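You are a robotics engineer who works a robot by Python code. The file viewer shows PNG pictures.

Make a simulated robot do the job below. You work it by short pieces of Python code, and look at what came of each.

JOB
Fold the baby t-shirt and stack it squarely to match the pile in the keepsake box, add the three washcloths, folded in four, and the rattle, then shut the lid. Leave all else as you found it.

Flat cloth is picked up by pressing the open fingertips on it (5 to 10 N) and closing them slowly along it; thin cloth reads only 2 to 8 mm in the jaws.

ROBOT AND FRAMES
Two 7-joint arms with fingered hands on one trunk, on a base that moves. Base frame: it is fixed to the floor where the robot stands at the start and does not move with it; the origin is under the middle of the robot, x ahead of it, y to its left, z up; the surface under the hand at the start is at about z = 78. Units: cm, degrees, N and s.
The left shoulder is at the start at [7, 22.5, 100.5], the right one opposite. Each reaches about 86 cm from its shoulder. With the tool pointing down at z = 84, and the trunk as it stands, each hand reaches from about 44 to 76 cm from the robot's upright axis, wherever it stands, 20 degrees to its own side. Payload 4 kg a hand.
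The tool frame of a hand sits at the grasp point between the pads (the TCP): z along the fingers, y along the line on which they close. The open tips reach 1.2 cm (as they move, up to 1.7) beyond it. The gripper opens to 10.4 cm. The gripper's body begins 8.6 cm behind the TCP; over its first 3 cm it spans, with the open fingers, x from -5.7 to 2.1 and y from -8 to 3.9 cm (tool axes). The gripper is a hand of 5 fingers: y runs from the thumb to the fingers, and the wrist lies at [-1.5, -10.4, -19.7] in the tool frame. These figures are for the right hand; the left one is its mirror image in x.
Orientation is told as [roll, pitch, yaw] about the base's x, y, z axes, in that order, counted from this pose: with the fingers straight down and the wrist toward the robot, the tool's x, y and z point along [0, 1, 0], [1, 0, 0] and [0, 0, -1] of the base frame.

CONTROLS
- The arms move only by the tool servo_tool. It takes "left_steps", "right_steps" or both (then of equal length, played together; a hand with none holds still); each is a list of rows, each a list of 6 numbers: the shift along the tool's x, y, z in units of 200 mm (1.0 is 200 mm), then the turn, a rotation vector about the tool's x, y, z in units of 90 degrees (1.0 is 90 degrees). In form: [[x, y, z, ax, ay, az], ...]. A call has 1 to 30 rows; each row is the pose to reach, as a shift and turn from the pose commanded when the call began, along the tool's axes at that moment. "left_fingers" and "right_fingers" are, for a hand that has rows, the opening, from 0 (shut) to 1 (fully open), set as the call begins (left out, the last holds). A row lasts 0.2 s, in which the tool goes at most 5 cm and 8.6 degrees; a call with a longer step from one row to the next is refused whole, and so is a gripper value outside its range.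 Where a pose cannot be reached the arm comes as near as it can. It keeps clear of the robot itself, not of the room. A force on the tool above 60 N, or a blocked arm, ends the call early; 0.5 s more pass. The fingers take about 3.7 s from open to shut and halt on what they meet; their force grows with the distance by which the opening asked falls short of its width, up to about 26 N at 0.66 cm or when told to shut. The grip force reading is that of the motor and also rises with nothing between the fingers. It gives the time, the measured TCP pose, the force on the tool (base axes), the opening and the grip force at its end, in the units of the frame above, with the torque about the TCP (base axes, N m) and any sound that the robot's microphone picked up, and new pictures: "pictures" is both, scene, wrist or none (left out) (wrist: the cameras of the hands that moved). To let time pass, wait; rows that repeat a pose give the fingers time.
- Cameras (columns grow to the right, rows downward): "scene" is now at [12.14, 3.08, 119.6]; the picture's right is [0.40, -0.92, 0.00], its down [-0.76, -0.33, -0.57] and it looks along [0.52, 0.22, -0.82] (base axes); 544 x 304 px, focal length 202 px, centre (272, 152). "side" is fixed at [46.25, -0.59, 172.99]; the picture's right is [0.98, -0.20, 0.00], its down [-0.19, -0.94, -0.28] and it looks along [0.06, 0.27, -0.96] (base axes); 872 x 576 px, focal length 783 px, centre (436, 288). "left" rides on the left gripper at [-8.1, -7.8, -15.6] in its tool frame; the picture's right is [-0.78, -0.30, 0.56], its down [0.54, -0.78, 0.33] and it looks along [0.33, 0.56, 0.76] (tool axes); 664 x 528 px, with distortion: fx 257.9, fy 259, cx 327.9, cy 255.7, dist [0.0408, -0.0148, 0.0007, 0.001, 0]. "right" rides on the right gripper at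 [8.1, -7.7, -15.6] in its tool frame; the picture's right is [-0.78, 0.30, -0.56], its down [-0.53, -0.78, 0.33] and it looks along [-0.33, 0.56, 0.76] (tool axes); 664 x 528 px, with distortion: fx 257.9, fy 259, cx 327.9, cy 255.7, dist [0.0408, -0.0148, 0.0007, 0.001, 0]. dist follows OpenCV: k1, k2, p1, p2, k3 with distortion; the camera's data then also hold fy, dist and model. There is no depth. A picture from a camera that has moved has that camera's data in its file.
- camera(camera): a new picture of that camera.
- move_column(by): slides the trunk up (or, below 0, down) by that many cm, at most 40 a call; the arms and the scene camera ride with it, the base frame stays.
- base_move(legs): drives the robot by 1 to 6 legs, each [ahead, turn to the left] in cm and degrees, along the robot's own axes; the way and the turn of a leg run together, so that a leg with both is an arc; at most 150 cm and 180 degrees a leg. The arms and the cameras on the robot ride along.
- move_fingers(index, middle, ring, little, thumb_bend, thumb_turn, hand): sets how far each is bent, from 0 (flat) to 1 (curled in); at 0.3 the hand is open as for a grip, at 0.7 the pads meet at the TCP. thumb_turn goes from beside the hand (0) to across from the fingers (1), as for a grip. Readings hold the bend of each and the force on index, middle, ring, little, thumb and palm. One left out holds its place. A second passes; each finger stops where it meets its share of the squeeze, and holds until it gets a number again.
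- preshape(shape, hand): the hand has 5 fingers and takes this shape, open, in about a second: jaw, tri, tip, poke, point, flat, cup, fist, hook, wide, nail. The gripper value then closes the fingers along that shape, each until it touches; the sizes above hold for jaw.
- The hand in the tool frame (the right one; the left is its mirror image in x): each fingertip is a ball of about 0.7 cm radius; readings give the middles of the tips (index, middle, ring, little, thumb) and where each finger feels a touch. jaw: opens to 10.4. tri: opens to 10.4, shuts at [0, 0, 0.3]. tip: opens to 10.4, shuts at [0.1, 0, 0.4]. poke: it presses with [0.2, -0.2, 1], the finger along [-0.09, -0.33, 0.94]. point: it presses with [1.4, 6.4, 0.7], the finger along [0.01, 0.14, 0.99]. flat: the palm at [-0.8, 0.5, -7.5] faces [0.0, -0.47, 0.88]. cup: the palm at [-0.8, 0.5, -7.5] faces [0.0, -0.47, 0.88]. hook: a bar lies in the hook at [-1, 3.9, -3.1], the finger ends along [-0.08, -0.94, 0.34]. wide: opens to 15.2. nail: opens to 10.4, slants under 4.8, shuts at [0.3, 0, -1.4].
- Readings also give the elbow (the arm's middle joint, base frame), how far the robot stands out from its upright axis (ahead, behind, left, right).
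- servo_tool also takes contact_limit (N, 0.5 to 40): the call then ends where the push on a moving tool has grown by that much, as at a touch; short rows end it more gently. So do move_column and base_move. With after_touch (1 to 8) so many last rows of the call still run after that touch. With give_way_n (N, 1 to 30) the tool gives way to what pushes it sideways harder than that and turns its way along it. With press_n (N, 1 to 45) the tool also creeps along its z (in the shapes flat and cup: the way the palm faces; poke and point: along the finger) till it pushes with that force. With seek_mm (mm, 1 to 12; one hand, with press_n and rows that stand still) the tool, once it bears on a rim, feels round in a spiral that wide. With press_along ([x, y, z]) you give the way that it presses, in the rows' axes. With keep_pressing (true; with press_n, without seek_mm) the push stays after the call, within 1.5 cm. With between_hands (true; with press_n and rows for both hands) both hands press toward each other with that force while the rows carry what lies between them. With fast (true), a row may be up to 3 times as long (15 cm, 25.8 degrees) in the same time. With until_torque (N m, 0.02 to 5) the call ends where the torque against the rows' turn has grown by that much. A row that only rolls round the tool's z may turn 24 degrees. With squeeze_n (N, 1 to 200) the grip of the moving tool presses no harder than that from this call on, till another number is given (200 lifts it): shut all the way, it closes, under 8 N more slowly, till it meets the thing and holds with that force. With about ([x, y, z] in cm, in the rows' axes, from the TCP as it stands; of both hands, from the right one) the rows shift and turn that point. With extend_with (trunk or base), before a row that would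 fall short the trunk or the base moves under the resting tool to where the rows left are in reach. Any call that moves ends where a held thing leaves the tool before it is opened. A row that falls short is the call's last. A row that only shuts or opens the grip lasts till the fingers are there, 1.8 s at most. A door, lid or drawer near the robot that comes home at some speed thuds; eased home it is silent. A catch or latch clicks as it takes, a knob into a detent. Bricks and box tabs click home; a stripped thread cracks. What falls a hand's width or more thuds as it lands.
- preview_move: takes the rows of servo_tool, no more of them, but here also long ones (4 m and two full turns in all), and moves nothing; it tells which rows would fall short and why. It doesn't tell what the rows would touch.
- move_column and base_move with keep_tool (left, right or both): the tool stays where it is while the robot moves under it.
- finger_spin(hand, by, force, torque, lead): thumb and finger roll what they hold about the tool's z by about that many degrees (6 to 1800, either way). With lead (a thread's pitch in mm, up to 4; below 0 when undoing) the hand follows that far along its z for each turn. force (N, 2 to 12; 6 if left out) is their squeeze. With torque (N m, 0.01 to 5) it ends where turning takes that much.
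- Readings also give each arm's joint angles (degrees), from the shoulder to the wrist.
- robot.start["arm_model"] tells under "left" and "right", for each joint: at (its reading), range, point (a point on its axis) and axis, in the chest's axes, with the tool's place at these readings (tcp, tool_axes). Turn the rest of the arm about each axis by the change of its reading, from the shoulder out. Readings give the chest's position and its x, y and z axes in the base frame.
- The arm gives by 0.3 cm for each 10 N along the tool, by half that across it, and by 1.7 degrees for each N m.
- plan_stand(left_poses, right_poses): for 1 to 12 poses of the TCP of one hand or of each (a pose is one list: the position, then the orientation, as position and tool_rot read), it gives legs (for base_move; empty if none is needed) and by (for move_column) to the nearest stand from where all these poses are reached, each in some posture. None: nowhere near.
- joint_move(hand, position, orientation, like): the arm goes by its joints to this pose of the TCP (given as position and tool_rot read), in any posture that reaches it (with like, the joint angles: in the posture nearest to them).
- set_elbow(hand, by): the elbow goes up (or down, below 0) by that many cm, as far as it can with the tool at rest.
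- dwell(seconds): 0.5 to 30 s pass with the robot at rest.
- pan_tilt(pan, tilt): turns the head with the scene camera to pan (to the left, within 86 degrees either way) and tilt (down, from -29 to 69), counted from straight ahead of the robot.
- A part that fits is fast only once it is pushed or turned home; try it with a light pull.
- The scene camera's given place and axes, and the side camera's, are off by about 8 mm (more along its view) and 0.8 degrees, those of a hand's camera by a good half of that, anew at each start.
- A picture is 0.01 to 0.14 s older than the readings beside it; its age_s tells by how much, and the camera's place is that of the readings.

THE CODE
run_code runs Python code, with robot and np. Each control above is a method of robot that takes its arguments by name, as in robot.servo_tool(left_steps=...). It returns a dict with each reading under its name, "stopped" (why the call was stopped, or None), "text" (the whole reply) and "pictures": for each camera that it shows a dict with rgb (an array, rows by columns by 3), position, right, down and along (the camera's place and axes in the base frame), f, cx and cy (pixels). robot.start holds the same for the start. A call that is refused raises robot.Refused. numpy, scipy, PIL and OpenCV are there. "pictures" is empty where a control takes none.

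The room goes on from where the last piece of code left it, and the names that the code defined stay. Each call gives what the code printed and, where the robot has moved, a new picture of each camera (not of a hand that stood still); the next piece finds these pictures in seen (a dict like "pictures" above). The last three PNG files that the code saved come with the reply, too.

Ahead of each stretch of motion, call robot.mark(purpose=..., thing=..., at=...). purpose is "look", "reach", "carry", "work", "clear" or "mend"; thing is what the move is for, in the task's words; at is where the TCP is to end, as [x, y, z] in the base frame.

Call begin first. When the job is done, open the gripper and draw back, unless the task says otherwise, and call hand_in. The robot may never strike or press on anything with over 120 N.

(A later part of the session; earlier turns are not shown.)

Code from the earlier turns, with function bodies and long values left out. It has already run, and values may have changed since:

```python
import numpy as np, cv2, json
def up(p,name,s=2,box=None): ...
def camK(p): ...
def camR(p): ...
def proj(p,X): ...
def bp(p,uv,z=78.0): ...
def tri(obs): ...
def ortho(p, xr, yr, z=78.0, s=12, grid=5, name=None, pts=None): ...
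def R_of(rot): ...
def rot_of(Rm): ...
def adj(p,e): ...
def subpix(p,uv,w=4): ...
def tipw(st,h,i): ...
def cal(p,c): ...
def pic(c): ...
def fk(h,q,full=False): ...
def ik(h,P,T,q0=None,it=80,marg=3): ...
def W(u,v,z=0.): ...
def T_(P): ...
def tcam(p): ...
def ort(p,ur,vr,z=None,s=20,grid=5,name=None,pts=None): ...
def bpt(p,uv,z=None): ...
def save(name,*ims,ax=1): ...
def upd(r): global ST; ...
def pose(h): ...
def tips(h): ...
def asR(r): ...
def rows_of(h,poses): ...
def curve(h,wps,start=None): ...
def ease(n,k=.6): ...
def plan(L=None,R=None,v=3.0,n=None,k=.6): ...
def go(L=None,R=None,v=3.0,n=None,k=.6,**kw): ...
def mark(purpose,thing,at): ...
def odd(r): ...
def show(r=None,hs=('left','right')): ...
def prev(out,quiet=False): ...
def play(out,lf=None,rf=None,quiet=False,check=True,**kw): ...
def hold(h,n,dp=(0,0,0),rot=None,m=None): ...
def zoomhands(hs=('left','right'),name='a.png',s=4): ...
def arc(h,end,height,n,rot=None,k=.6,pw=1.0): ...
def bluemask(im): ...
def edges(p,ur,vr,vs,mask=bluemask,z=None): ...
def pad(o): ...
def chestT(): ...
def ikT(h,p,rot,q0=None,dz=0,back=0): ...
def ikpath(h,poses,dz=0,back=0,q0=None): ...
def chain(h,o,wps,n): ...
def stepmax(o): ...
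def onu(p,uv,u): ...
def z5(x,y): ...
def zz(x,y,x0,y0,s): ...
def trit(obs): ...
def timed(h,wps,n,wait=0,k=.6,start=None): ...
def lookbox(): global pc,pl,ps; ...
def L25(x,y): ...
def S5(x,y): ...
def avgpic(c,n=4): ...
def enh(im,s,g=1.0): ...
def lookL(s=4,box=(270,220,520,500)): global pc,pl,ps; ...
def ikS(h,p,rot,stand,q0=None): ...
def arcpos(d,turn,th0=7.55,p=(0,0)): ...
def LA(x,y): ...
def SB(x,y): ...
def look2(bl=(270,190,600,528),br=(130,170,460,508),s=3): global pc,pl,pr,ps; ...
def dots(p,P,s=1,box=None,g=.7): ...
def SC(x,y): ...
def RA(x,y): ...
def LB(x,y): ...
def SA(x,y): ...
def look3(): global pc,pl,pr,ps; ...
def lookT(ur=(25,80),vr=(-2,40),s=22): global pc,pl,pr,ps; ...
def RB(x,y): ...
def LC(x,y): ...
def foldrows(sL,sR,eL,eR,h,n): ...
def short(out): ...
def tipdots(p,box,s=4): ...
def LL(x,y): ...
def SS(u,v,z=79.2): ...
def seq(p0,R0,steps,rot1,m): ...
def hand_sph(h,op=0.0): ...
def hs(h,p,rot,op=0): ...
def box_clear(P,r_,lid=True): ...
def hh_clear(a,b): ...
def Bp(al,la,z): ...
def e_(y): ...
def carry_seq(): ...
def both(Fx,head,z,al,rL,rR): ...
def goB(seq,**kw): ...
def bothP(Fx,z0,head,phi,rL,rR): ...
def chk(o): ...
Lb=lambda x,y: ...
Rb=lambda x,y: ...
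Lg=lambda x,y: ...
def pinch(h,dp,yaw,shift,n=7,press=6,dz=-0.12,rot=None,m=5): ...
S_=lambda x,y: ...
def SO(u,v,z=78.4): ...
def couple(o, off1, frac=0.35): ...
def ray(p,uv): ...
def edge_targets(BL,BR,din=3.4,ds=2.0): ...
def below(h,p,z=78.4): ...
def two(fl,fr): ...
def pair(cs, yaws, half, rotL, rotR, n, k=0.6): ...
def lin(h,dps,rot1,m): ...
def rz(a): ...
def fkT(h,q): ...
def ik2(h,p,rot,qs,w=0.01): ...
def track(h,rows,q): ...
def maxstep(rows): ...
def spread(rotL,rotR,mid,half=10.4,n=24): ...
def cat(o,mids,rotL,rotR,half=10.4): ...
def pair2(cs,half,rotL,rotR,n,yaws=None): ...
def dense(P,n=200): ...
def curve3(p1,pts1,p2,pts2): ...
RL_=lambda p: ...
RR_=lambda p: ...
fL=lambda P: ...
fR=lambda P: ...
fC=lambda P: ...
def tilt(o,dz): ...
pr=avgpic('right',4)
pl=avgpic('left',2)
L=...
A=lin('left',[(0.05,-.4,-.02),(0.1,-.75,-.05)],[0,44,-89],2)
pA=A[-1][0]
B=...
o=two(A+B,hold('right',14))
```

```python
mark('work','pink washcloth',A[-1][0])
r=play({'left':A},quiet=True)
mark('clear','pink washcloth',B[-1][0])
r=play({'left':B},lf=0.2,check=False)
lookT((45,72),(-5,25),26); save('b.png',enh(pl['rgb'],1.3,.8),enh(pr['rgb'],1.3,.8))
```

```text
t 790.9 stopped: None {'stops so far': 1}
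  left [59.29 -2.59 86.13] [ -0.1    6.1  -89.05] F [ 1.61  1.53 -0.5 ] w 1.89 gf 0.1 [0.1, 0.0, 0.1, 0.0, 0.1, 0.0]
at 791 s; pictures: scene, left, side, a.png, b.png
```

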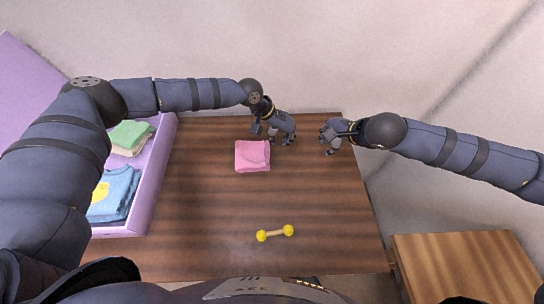

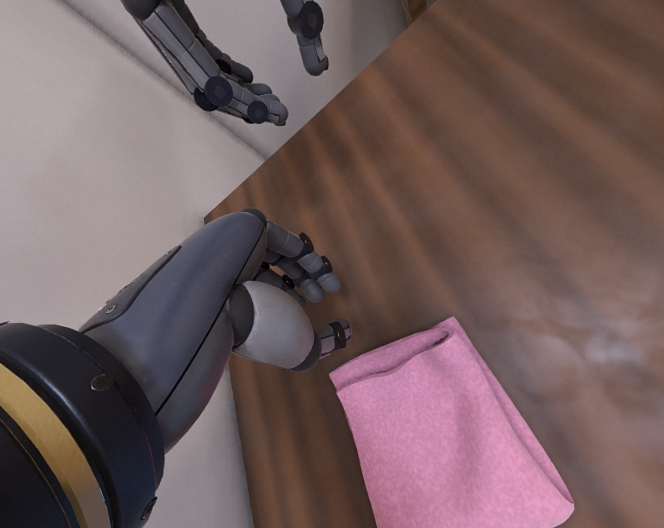

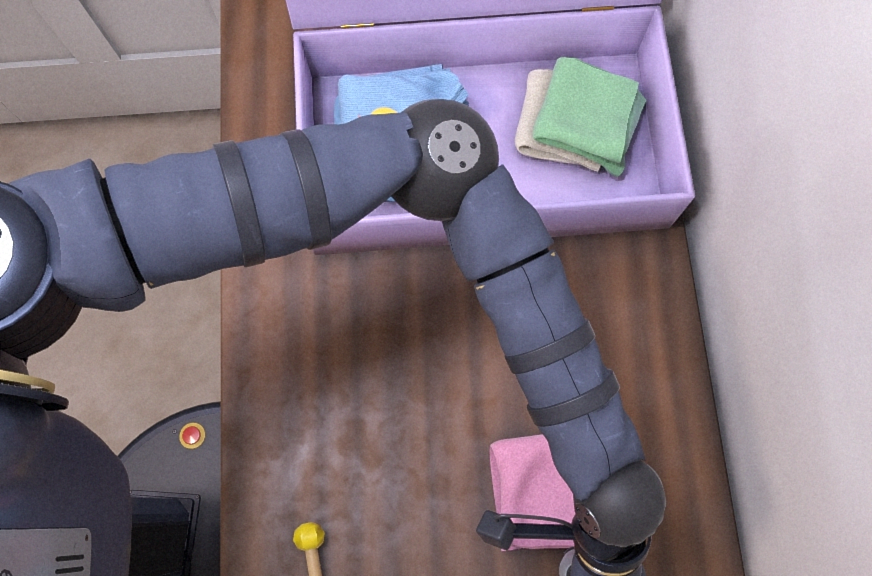

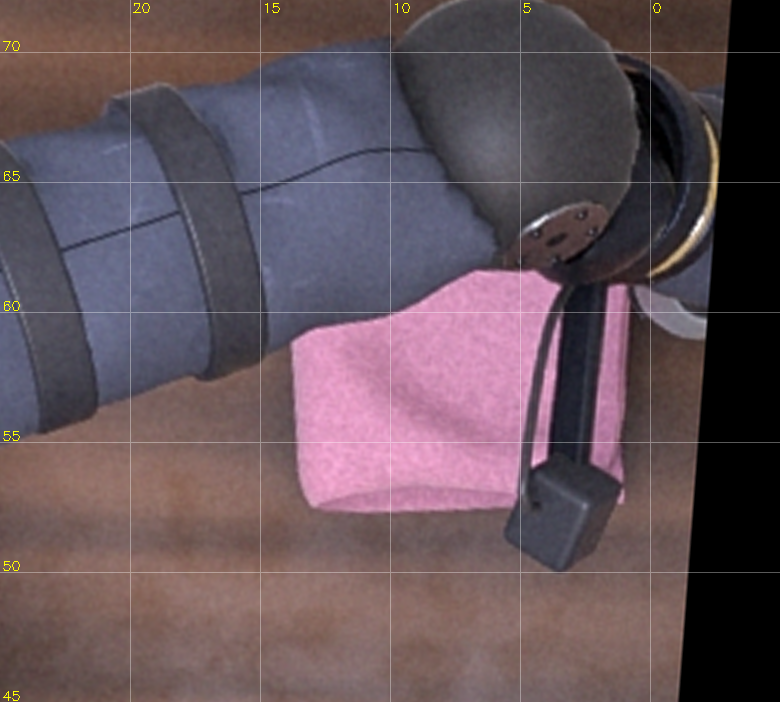

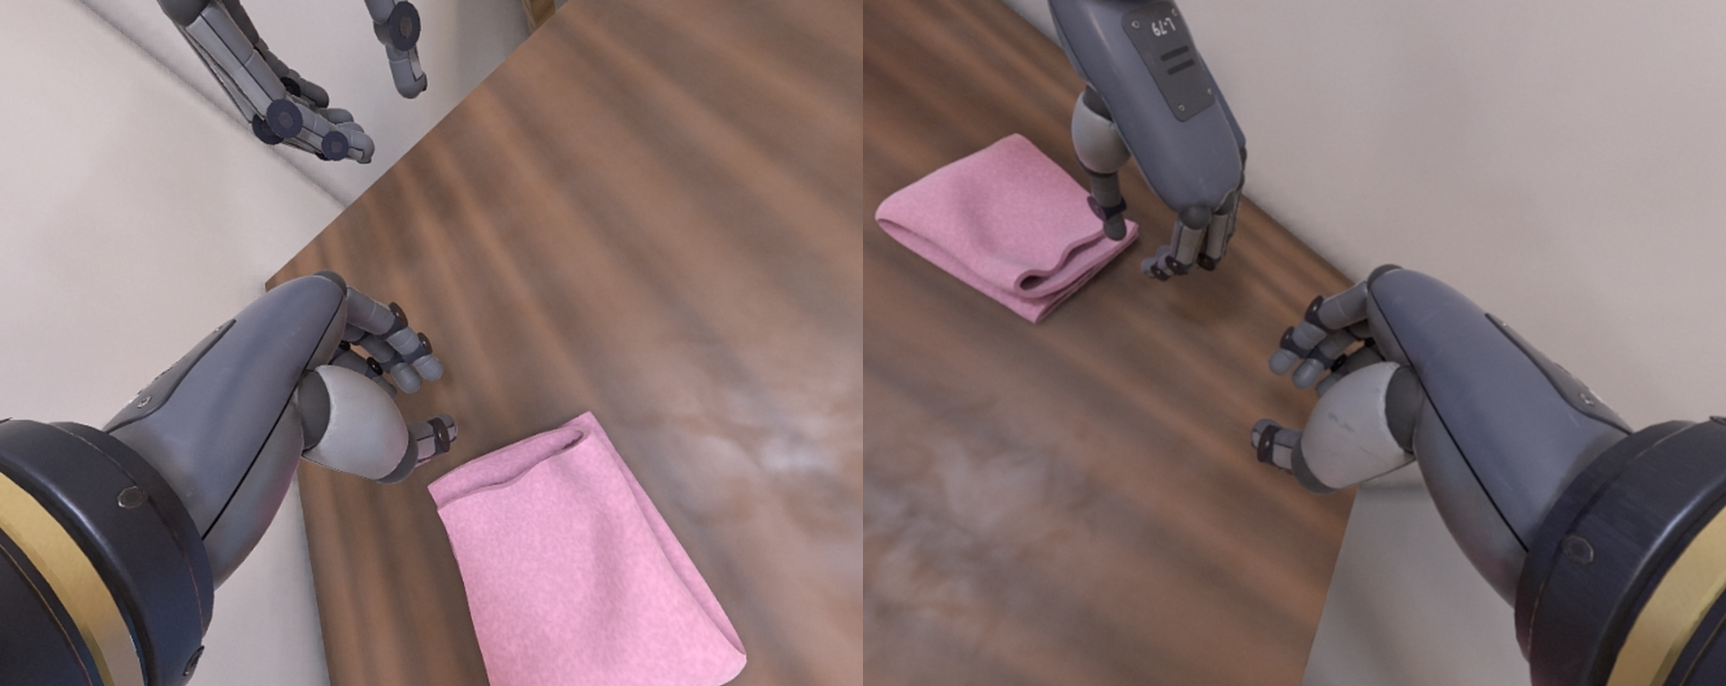

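```python
pl=avgpic('left',4);pr=avgpic('right',4);ps=avgpic('side',4);pc=avgpic('scene',6)
save('a.png',enh(pl['rgb'][290:528,300:600],3.5,.8),enh(pr['rgb'][80:270,0:240],4,.8))
save('b.png',enh(ps['rgb'][30:230,490:700],4.5,.8),enh(pc['rgb'][100:180,95:185],10,.8))
ort(pl,(48,70),(-3,17),z=78.6,s=36,name='c.png')
```

```text
at 791 s; pictures: b.png, c.png
```

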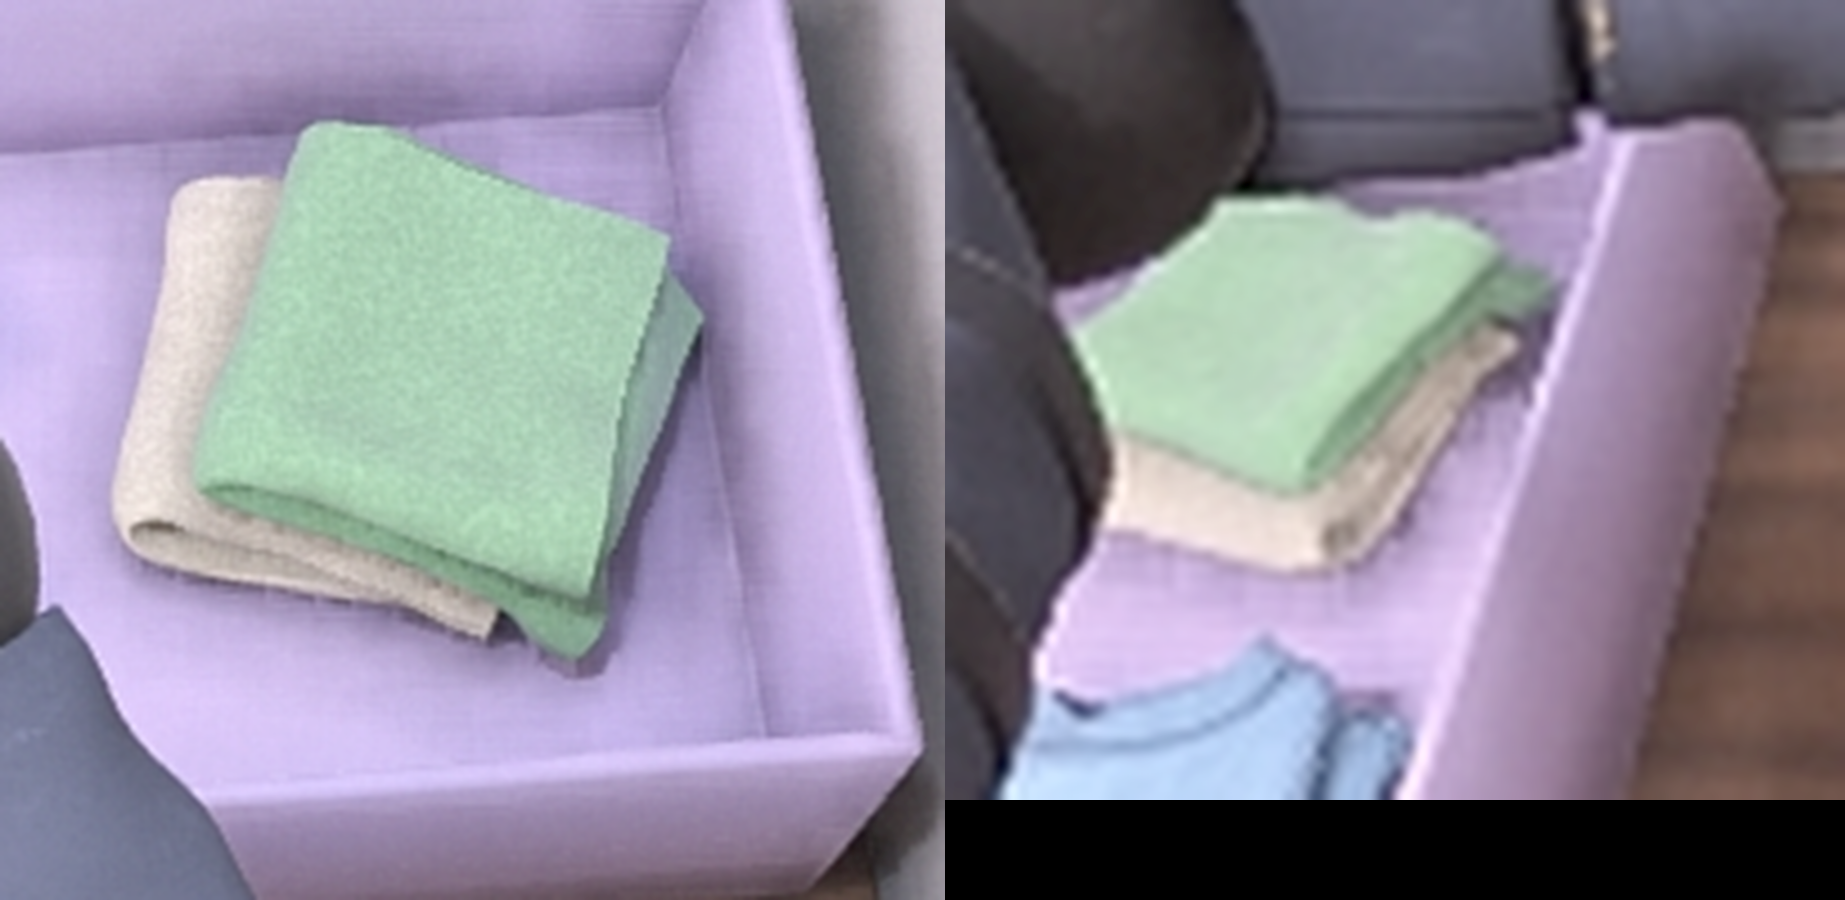

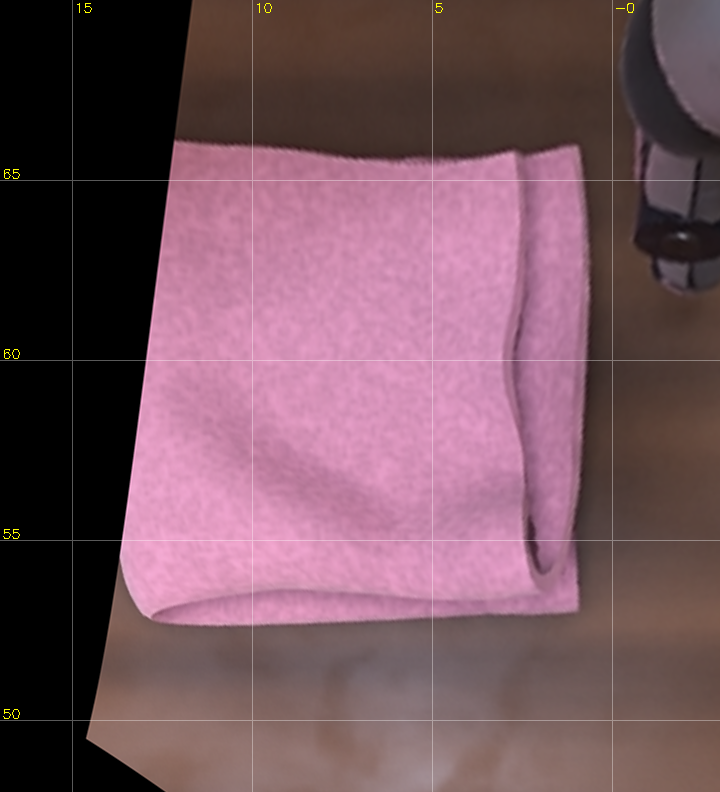

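```python
print(trit([(ps,(534.4,136.7)),(pc,(130.5,148.5))]))
print(trit([(ps,(622.2,161.1)),(pc,(150,125))]))
print(trit([(ps,(638.2,82.5)),(pc,(122.2,120.2))]))
print(trit([(ps,(515.5,149)),(pc,(132,156))]))
for uv in [(534.4,136.7),(558,58.5),(638.2,82.5),(622.2,161.1),(646,100),(619,176)]: print(uv,bpt(ps,uv,82.8))
P=timed('left',[((58.8,1.5,85.5),[0,7,-90]),((58.6,3.5,81),[0,7,-90])],8)
print(maxstep(P),short({'left':P})); chk(two(P,hold('right',8)))
```

```text
(array([61.6 , 50.66, 82.2 ]), [[0.4, 0.6], [-0.3, 0.1]])
(array([72.14, 46.43, 82.48]), [[-0.1, -0.3], [0.1, -0.0]])
(array([75.8 , 58.14, 81.85]), [[-2.1, -3.2], [1.5, -0.3]])
(array([59.11, 49.78, 81.13]), [[-0.2, -0.3], [0.2, -0.0]])
(534.4, 136.7) [61.46 50.45 82.8 ]
(558, 58.5) [65.77 61.41 82.8 ]
(638.2, 82.5) [75.69 57.1  82.8 ]
(622.2, 161.1) [72.06 46.25 82.8 ]
(646, 100) [76.32 54.52 82.8 ]
(619, 176) [71.38 44.27 82.8 ]
(np.float64(0.4210126786349569), np.float64(1.4234002471784621)) OK
hh 7.9 box [np.float64(14.7), np.float64(22.1)]
at 791 s; pictures: scene, side
```

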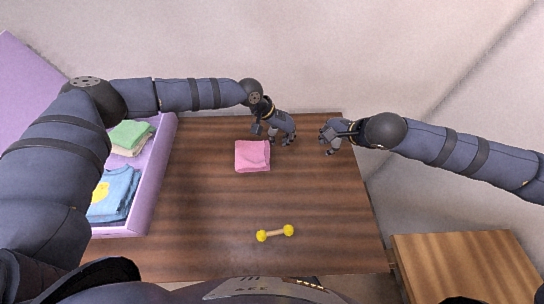

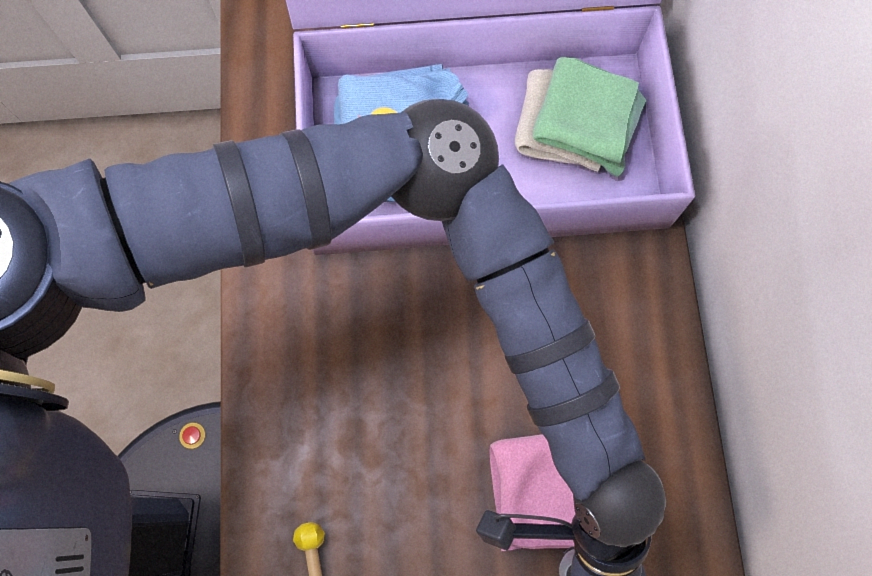

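```python
mark('reach','pink washcloth',(58.6,3.5,80))
r=play({'left':P},lf=0.51)
r=play({'left':hold('left',8)},press_n=9,check=False)
print(tips('left'))
pl=pic('left');pr=pic('right'); save('b.png',enh(pl['rgb'][150:480,200:560],2.5,.8),enh(pr['rgb'][60:300,0:280],3.2,.8))
```

```text
t 792.8 stopped: None {'stops so far': 1}
  left [58.59  3.45 80.89] [  0.     6.6  -90.05] F [ 1.9   1.66 -0.1 ] w 5.08 gf 0.0 [0.0, 0.0, 0.1, 0.1, 0.0, 0.1]
t 794.6 stopped: None {'stops so far': 1}
  left [58.64  3.52 79.54] [  0.2    6.8  -90.05] F [1.94 2.07 8.6 ] w 5.3 gf 0.0 [0.6, 0.0, 0.1, 0.0, 0.0, 0.1]
[[58.01  0.29 78.68]
 [59.74  0.26 78.78]
 [61.38  0.07 79.12]
 [62.89 -0.23 80.26]
 [58.66  7.02 79.69]]
at 795 s; pictures: scene, left, side, b.png
```

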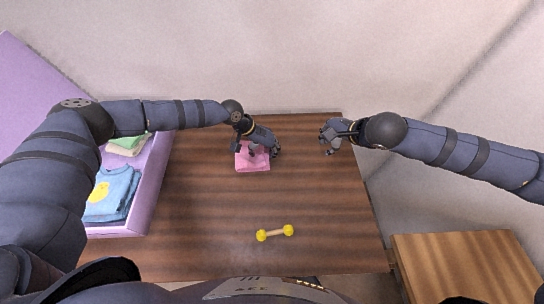

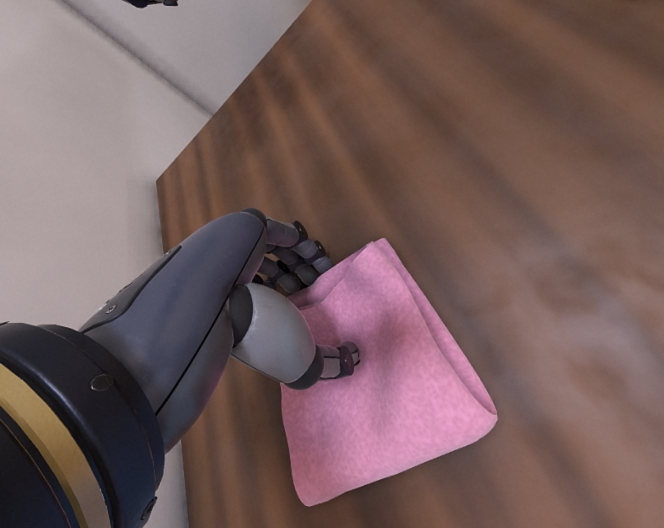

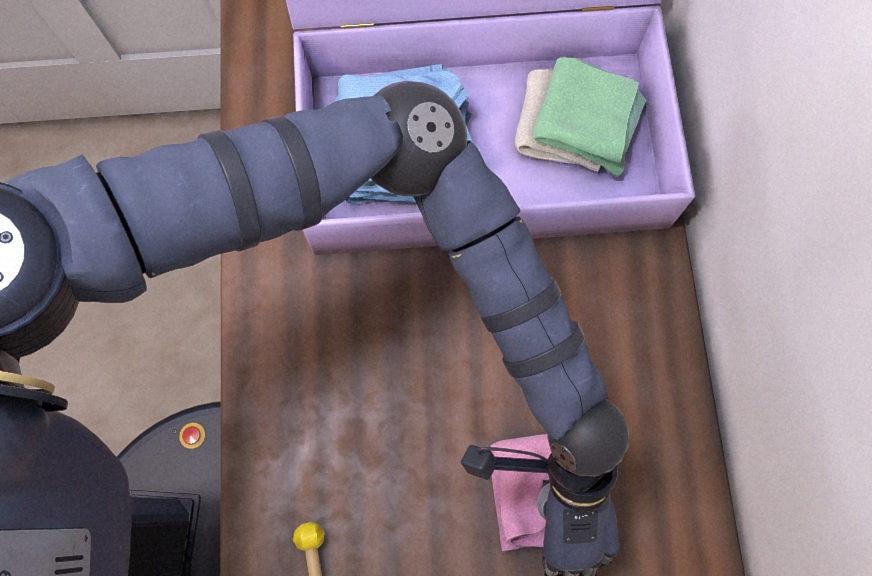

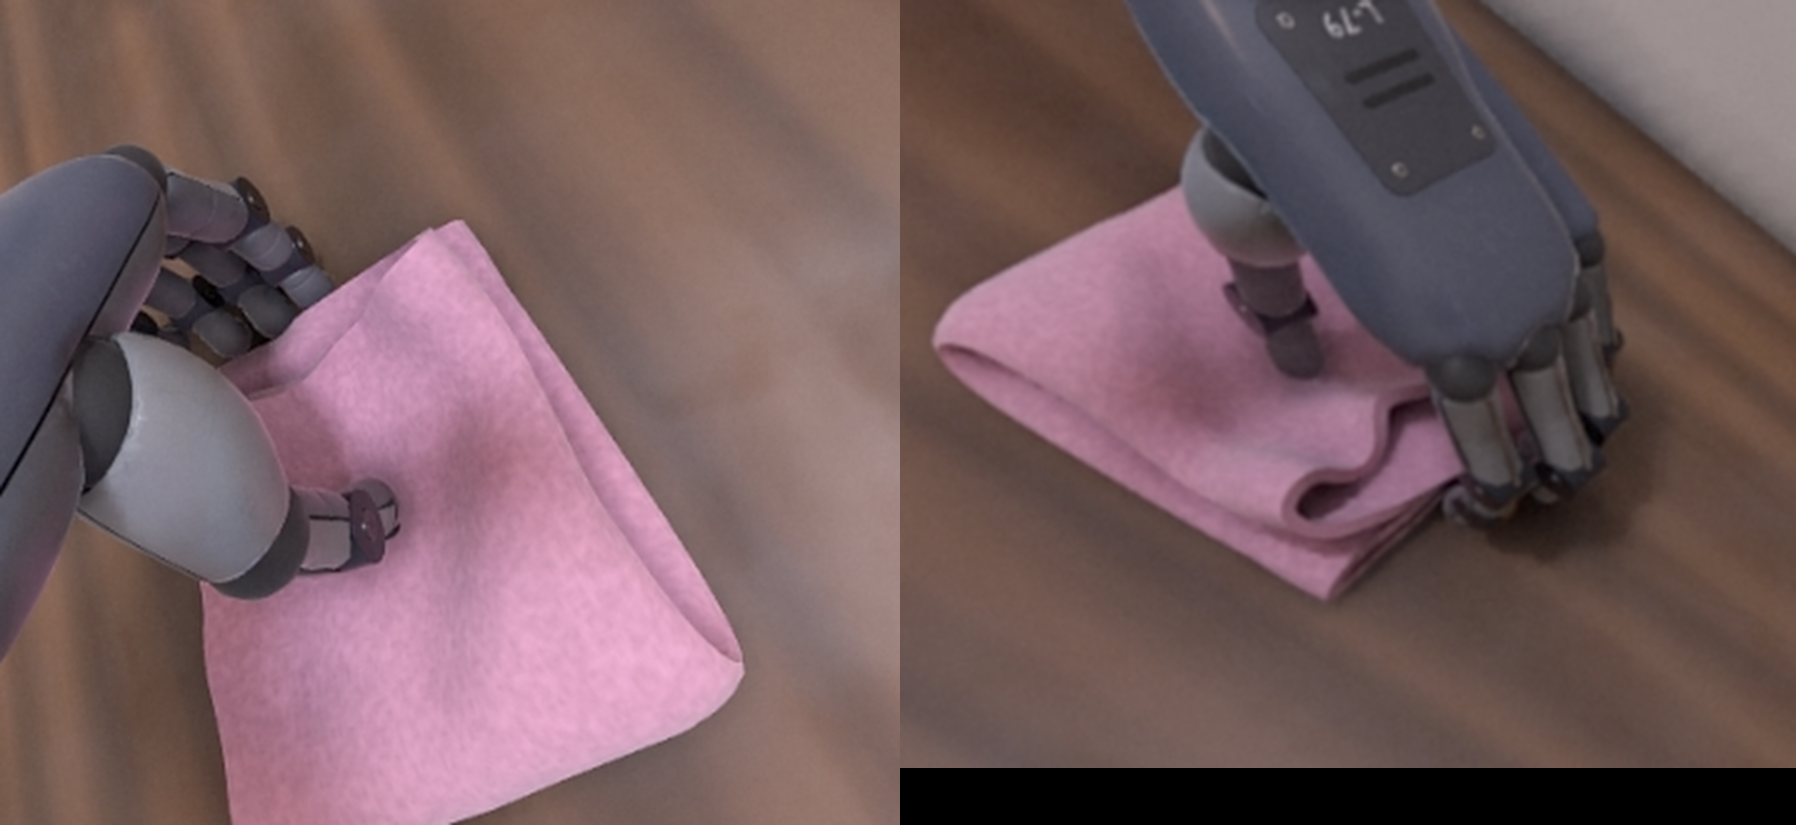

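```python
r=play({'left':hold('left',14,(0,1.3,-0.1),rot=[0,16,-90],m=8)},lf=0,press_n=9,check=False)
print(tips('left'))
pl=pic('left');pr=pic('right'); save('b.png',enh(pl['rgb'][150:480,200:560],2.5,.8),enh(pr['rgb'][60:300,0:280],3.2,.8))
```

```text
t 797.9 stopped: None {'stops so far': 1}
  left [58.66  5.04 79.41] [  0.3   16.1  -90.05] F [ 1.91  5.4  10.1 ] w 0.14 gf 26.0 [0.1, 0.0, 0.0, 0.0, 0.0, 0.1]
[[58.11  4.84 79.  ]
 [59.51  4.98 78.89]
 [61.5   4.98 79.28]
 [62.82  4.48 80.52]
 [58.6   6.97 79.75]]
at 798 s; pictures: scene, left, side, b.png
```

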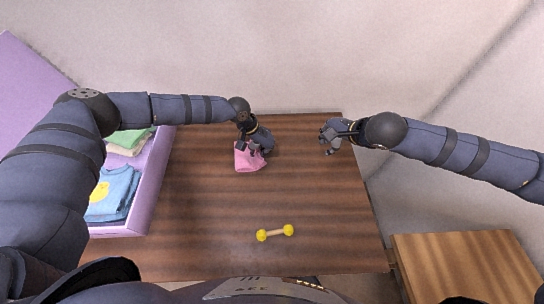

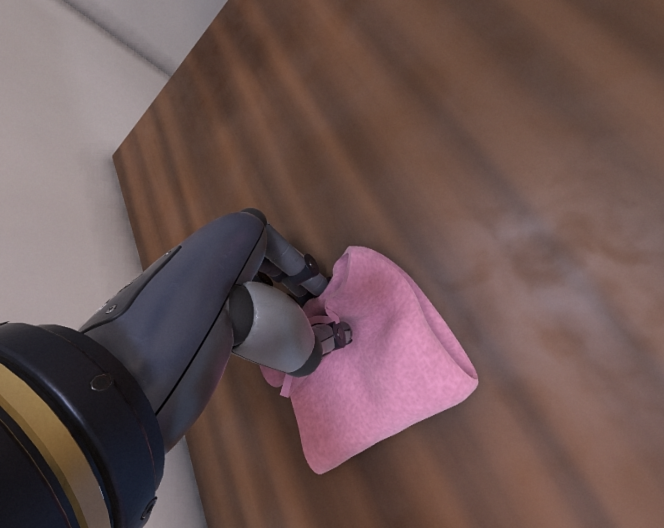

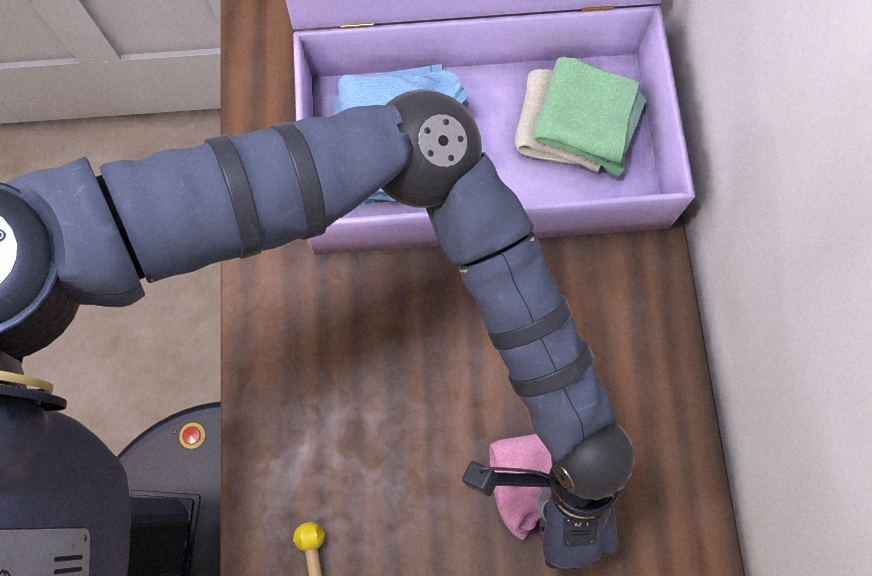

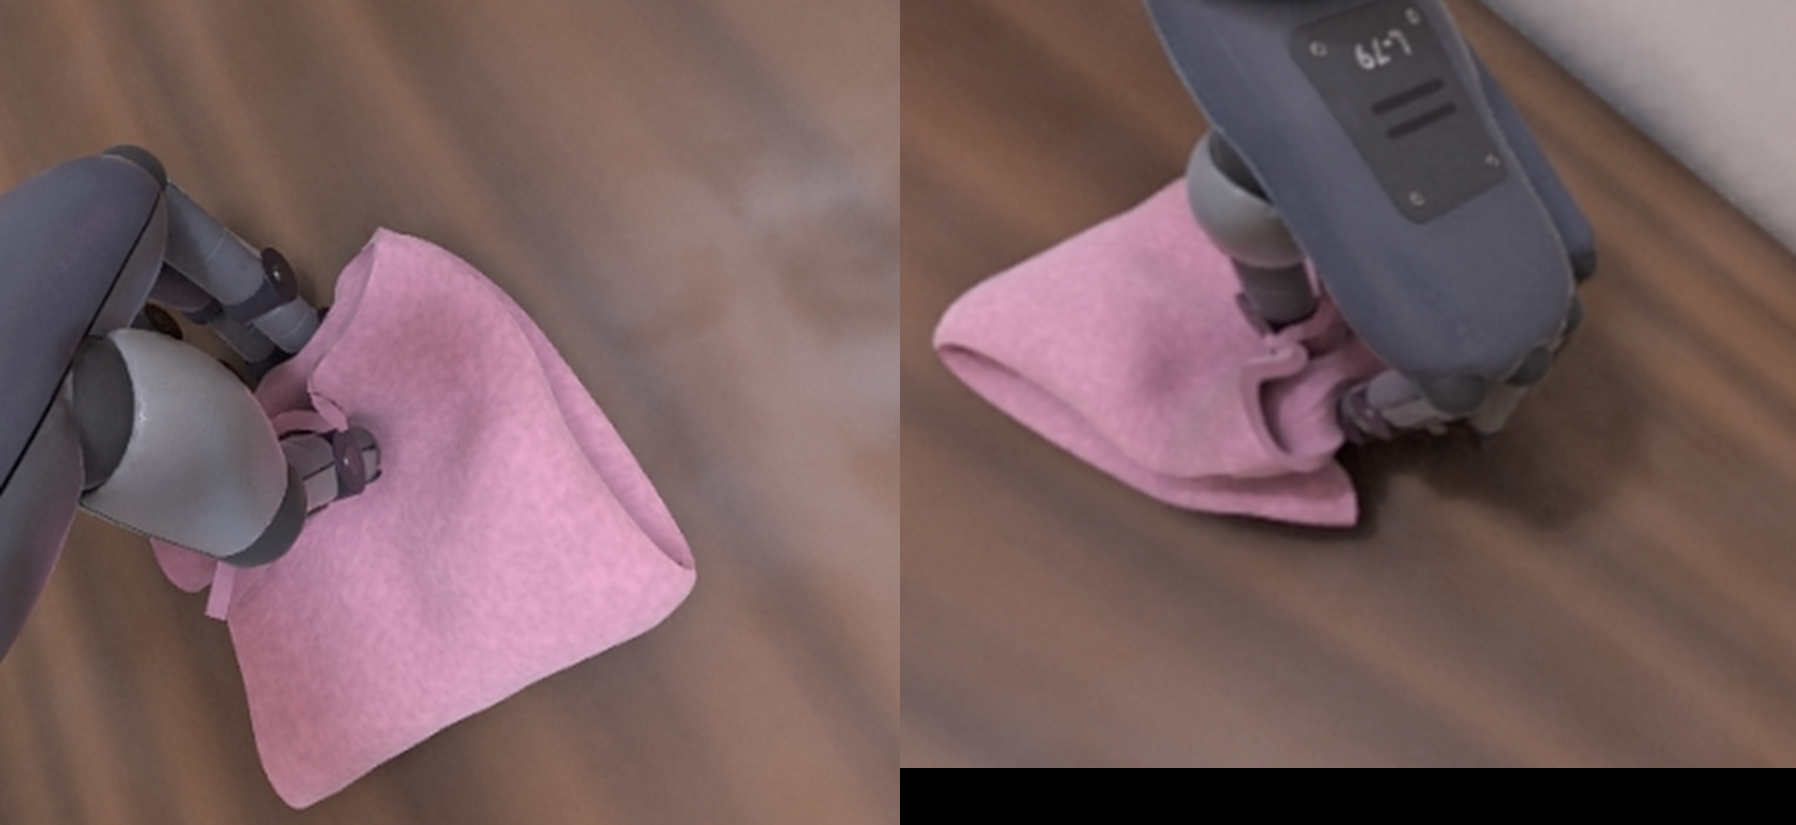

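```python
P=timed('left',[((58.8,8,85),[0,16,-88]),((59.3,13,94),[0,15,-78]),((60,23,100),[0,14,-60])],16)
print(maxstep(P),short({'left':P}))
mark('carry','pink washcloth',(60,23,100))
r=play({'left':P})
pl=pic('left');pr=pic('right');pc=avgpic('scene',4);ps=pic('side'); save('b.png',enh(pl['rgb'][150:528,150:560],2.2,.8),enh(pc['rgb'][70:190,140:260],7,.8))
```

```text
(np.float64(3.3563445053174337), np.float64(2.333761001504304)) OK
t 801.9 stopped: None {'stops so far': 1}
  left [60.03 23.11 99.48] [ -0.4   14.   -59.85] F [ 2.32  3.03 -0.8 ] w 0.0 gf 25.8 [0.0, 0.0, 0.0, 0.0, 0.0, 0.0]
at 802 s; pictures: scene, left, side, b.png
```

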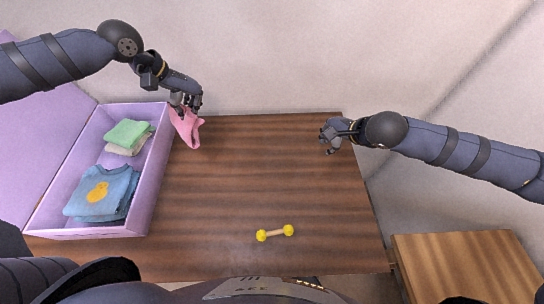

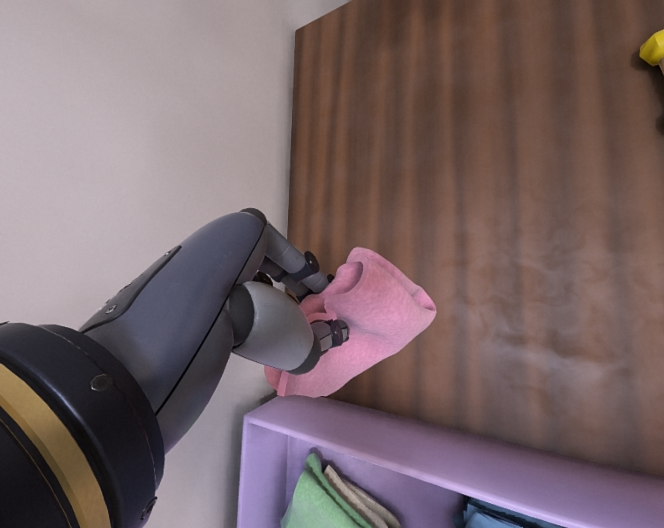

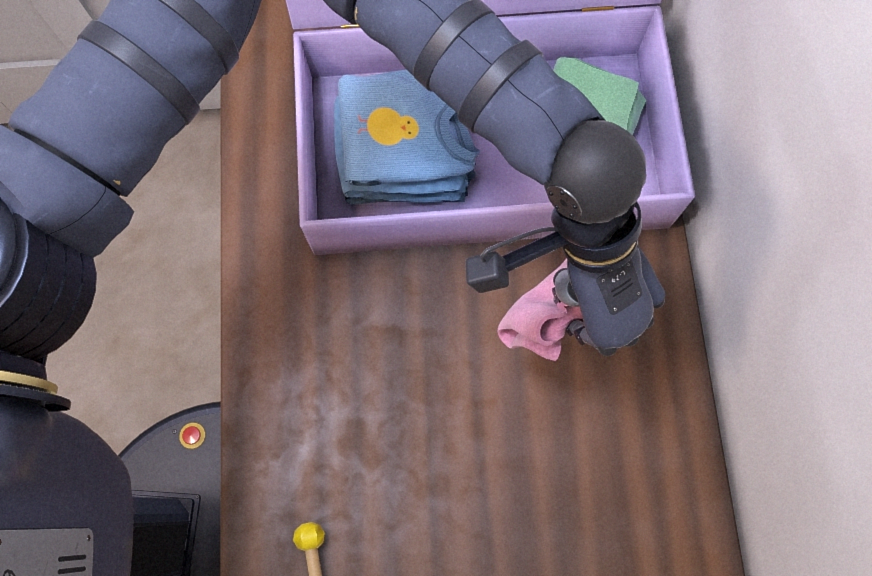

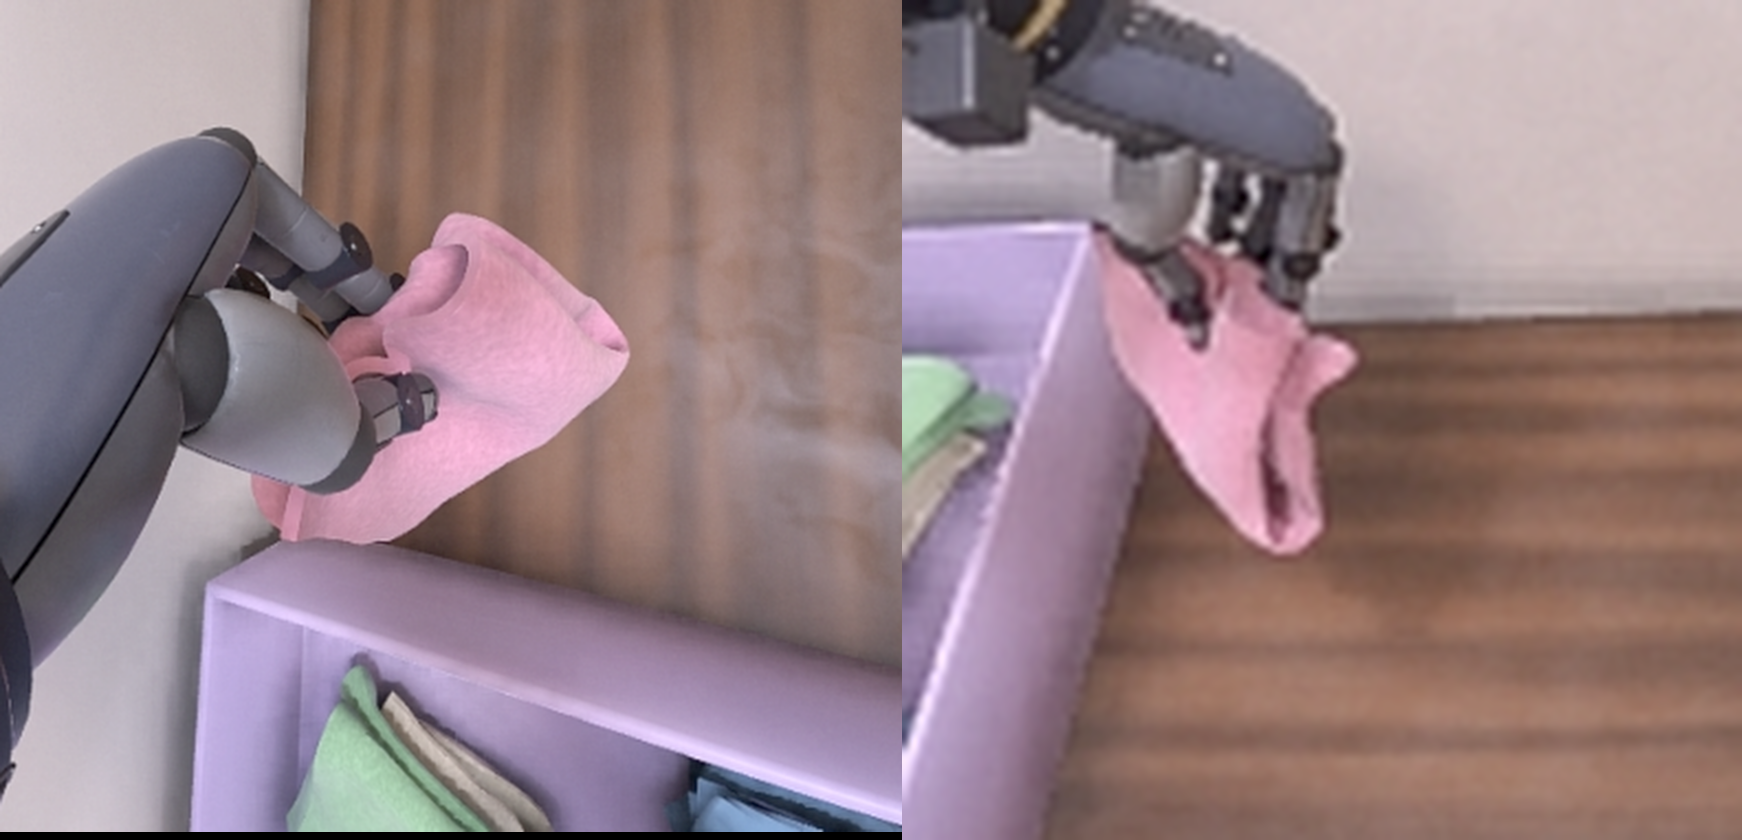

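```python
C,e=trit([(pl,(436,311)),(ps,(499,331)),(pc,(194.6,148.3))]); p0,R0=pose('left'); print(C,e)
d=rz(60)@(C-p0); print(d)
yaw=-19
wps=[((61.5,40,102),[0,12,-32]),((63.2,52.5,99.5),[0,13,-21]),((64,54.8,94.2),[0,14,yaw]),((64.3,54.8,90.4),[0,15,yaw]),((66.8,53.9,87.8),[0,16,yaw]),((68.3,53.4,84.8),[0,16,yaw])]
P=timed('left',wps,28); print(maxstep(P),short({'left':P})); chk(two(P,hold('right',28)))
print(np.array(wps[3][0])+rz(yaw)@d)
print([round(box_clear(*hs('left',a[0],rot_of(a[1]))),1) for a in P])
q=np.array(r['left_joint angles']); print(q, T_(r['left_elbow']))
```

```text
[53.72 23.52 91.94] [[-0.9, -2.0], [0.9, 1.1], [-1.1, 0.4]]
[-3.51 -5.27 -7.54]
(np.float64(3.3712144879403296), np.float64(2.4485445174070635)) OK
hh 31.9 box [np.float64(2.6), np.float64(22.1)]
[59.27 50.96 82.86]
[np.float64(12.2), np.float64(12.1), np.float64(12.0), np.float64(11.9), np.float64(11.7), np.float64(11.6), np.float64(11.5), np.float64(11.4), np.float64(11.2), np.float64(11.1), np.float64(11.0), np.float64(10.8), np.float64(10.6), np.float64(10.4), np.float64(10.1), np.float64(9.9), np.float64(8.8), np.float64(7.3), np.float64(6.2), np.float64(5.6), np.float64(5.4), np.float64(5.2), np.float64(5.1), np.float64(5.3), np.float64(4.7), np.float64(3.7), np.float64(3.1), np.float64(2.6)]
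[  97.6   64.5 -101.4  104.5   97.8  -62.5  -13.9] [ 36.46  49.92 123.9 ]
at 802 s; pictures: scene, side
```

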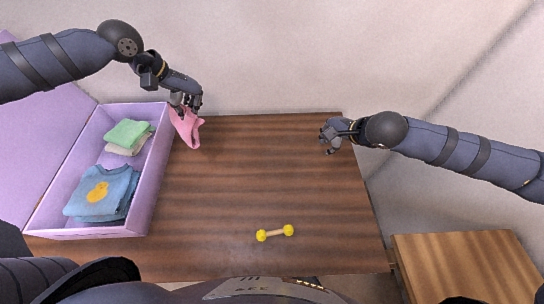

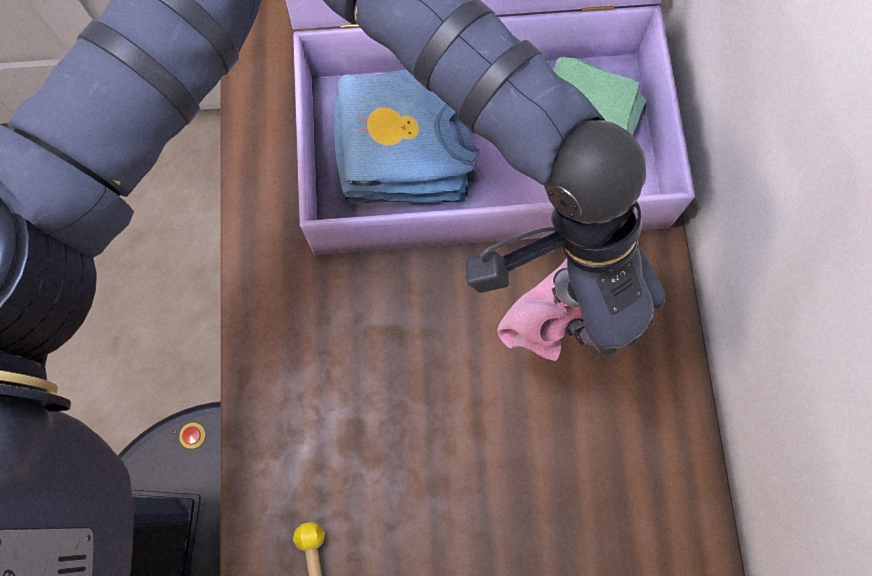

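```python
wps=[((61.8,40,102),[0,12,-32]),((63.8,52.3,99.5),[0,13,-21]),((64.8,54.6,94.2),[0,14,yaw]),((65.1,54.6,90.2),[0,15,yaw]),((67.6,53.8,87.6),[0,16,yaw]),((68.9,53.3,84.7),[0,16,yaw])]
P=timed('left',wps,28); print(maxstep(P),short({'left':P})); chk(two(P,hold('right',28)))
e=e_(yaw)
for fw,dz,pt in [(0,0,16),(0.3,0,10),(1,0,4),(1.5,0.3,0),(1.8,1.5,-2),(1.8,3,-2),(1.8,5,-2)]:
    p_=np.array(wps[-1][0])+fw*np.array(e)+[0,0,dz]
    print(fw,dz,pt,[round(box_clear(*hs('left',p_,[0,pt,yaw],op)),1) for op in (0,.3,.43)])
```

```text
(np.float64(3.3592542870673077), np.float64(2.4410192426157393)) OK
hh 31.9 box [np.float64(1.9), np.float64(22.1)]
0 0 16 [np.float64(1.9), np.float64(1.3), np.float64(0.9)]
0.3 0 10 [np.float64(2.2), np.float64(1.4), np.float64(1.0)]
1 0 4 [np.float64(2.0), np.float64(1.2), np.float64(0.8)]
1.5 0.3 0 [np.float64(2.0), np.float64(1.2), np.float64(0.9)]
1.8 1.5 -2 [np.float64(2.6), np.float64(1.7), np.float64(1.3)]
1.8 3 -2 [np.float64(3.4), np.float64(2.4), np.float64(1.9)]
1.8 5 -2 [np.float64(4.1), np.float64(3.2), np.float64(2.6)]
at 802 s; pictures: scene, side
```

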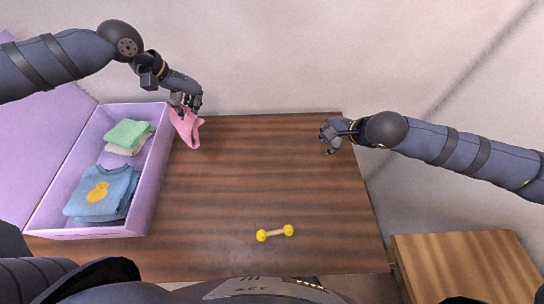

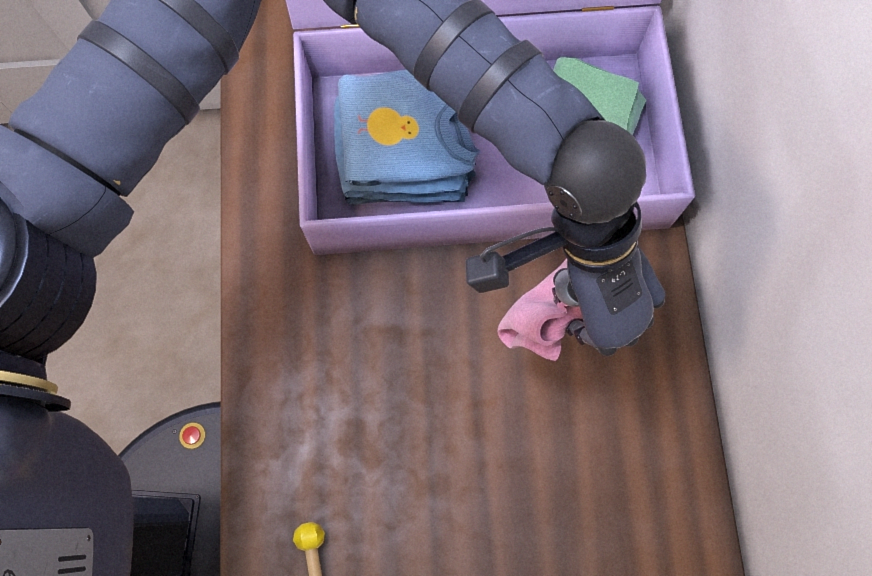

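```python
wps=[((61.8,40,102),[0,12,-32]),((63.8,52.3,99.5),[0,13,-21]),((64.6,54.6,94.2),[0,14,yaw]),((64.9,54.6,90.2),[0,15,yaw]),((67.4,53.8,87.6),[0,16,yaw]),((68.6,53.4,84.7),[0,16,yaw])]
P=timed('left',wps,28)
mark('carry','pink washcloth',wps[-1][0])
r=play({'left':P})
pl=pic('left');pc=avgpic('scene',4);ps=pic('side'); save('b.png',enh(pl['rgb'][150:528,150:560],2.2,.8),enh(pc['rgb'][70:190,80:200],7,.8))
```

```text
t 808.6 stopped: None {'stops so far': 1}
  left [68.54 53.35 84.77] [  0.    16.1  -18.95] F [1.71 2.34 0.8 ] w 0.0 gf 26.1 [0.0, 0.0, 0.0, 0.0, 0.0, 0.1]
at 809 s; pictures: scene, left, side, b.png
```

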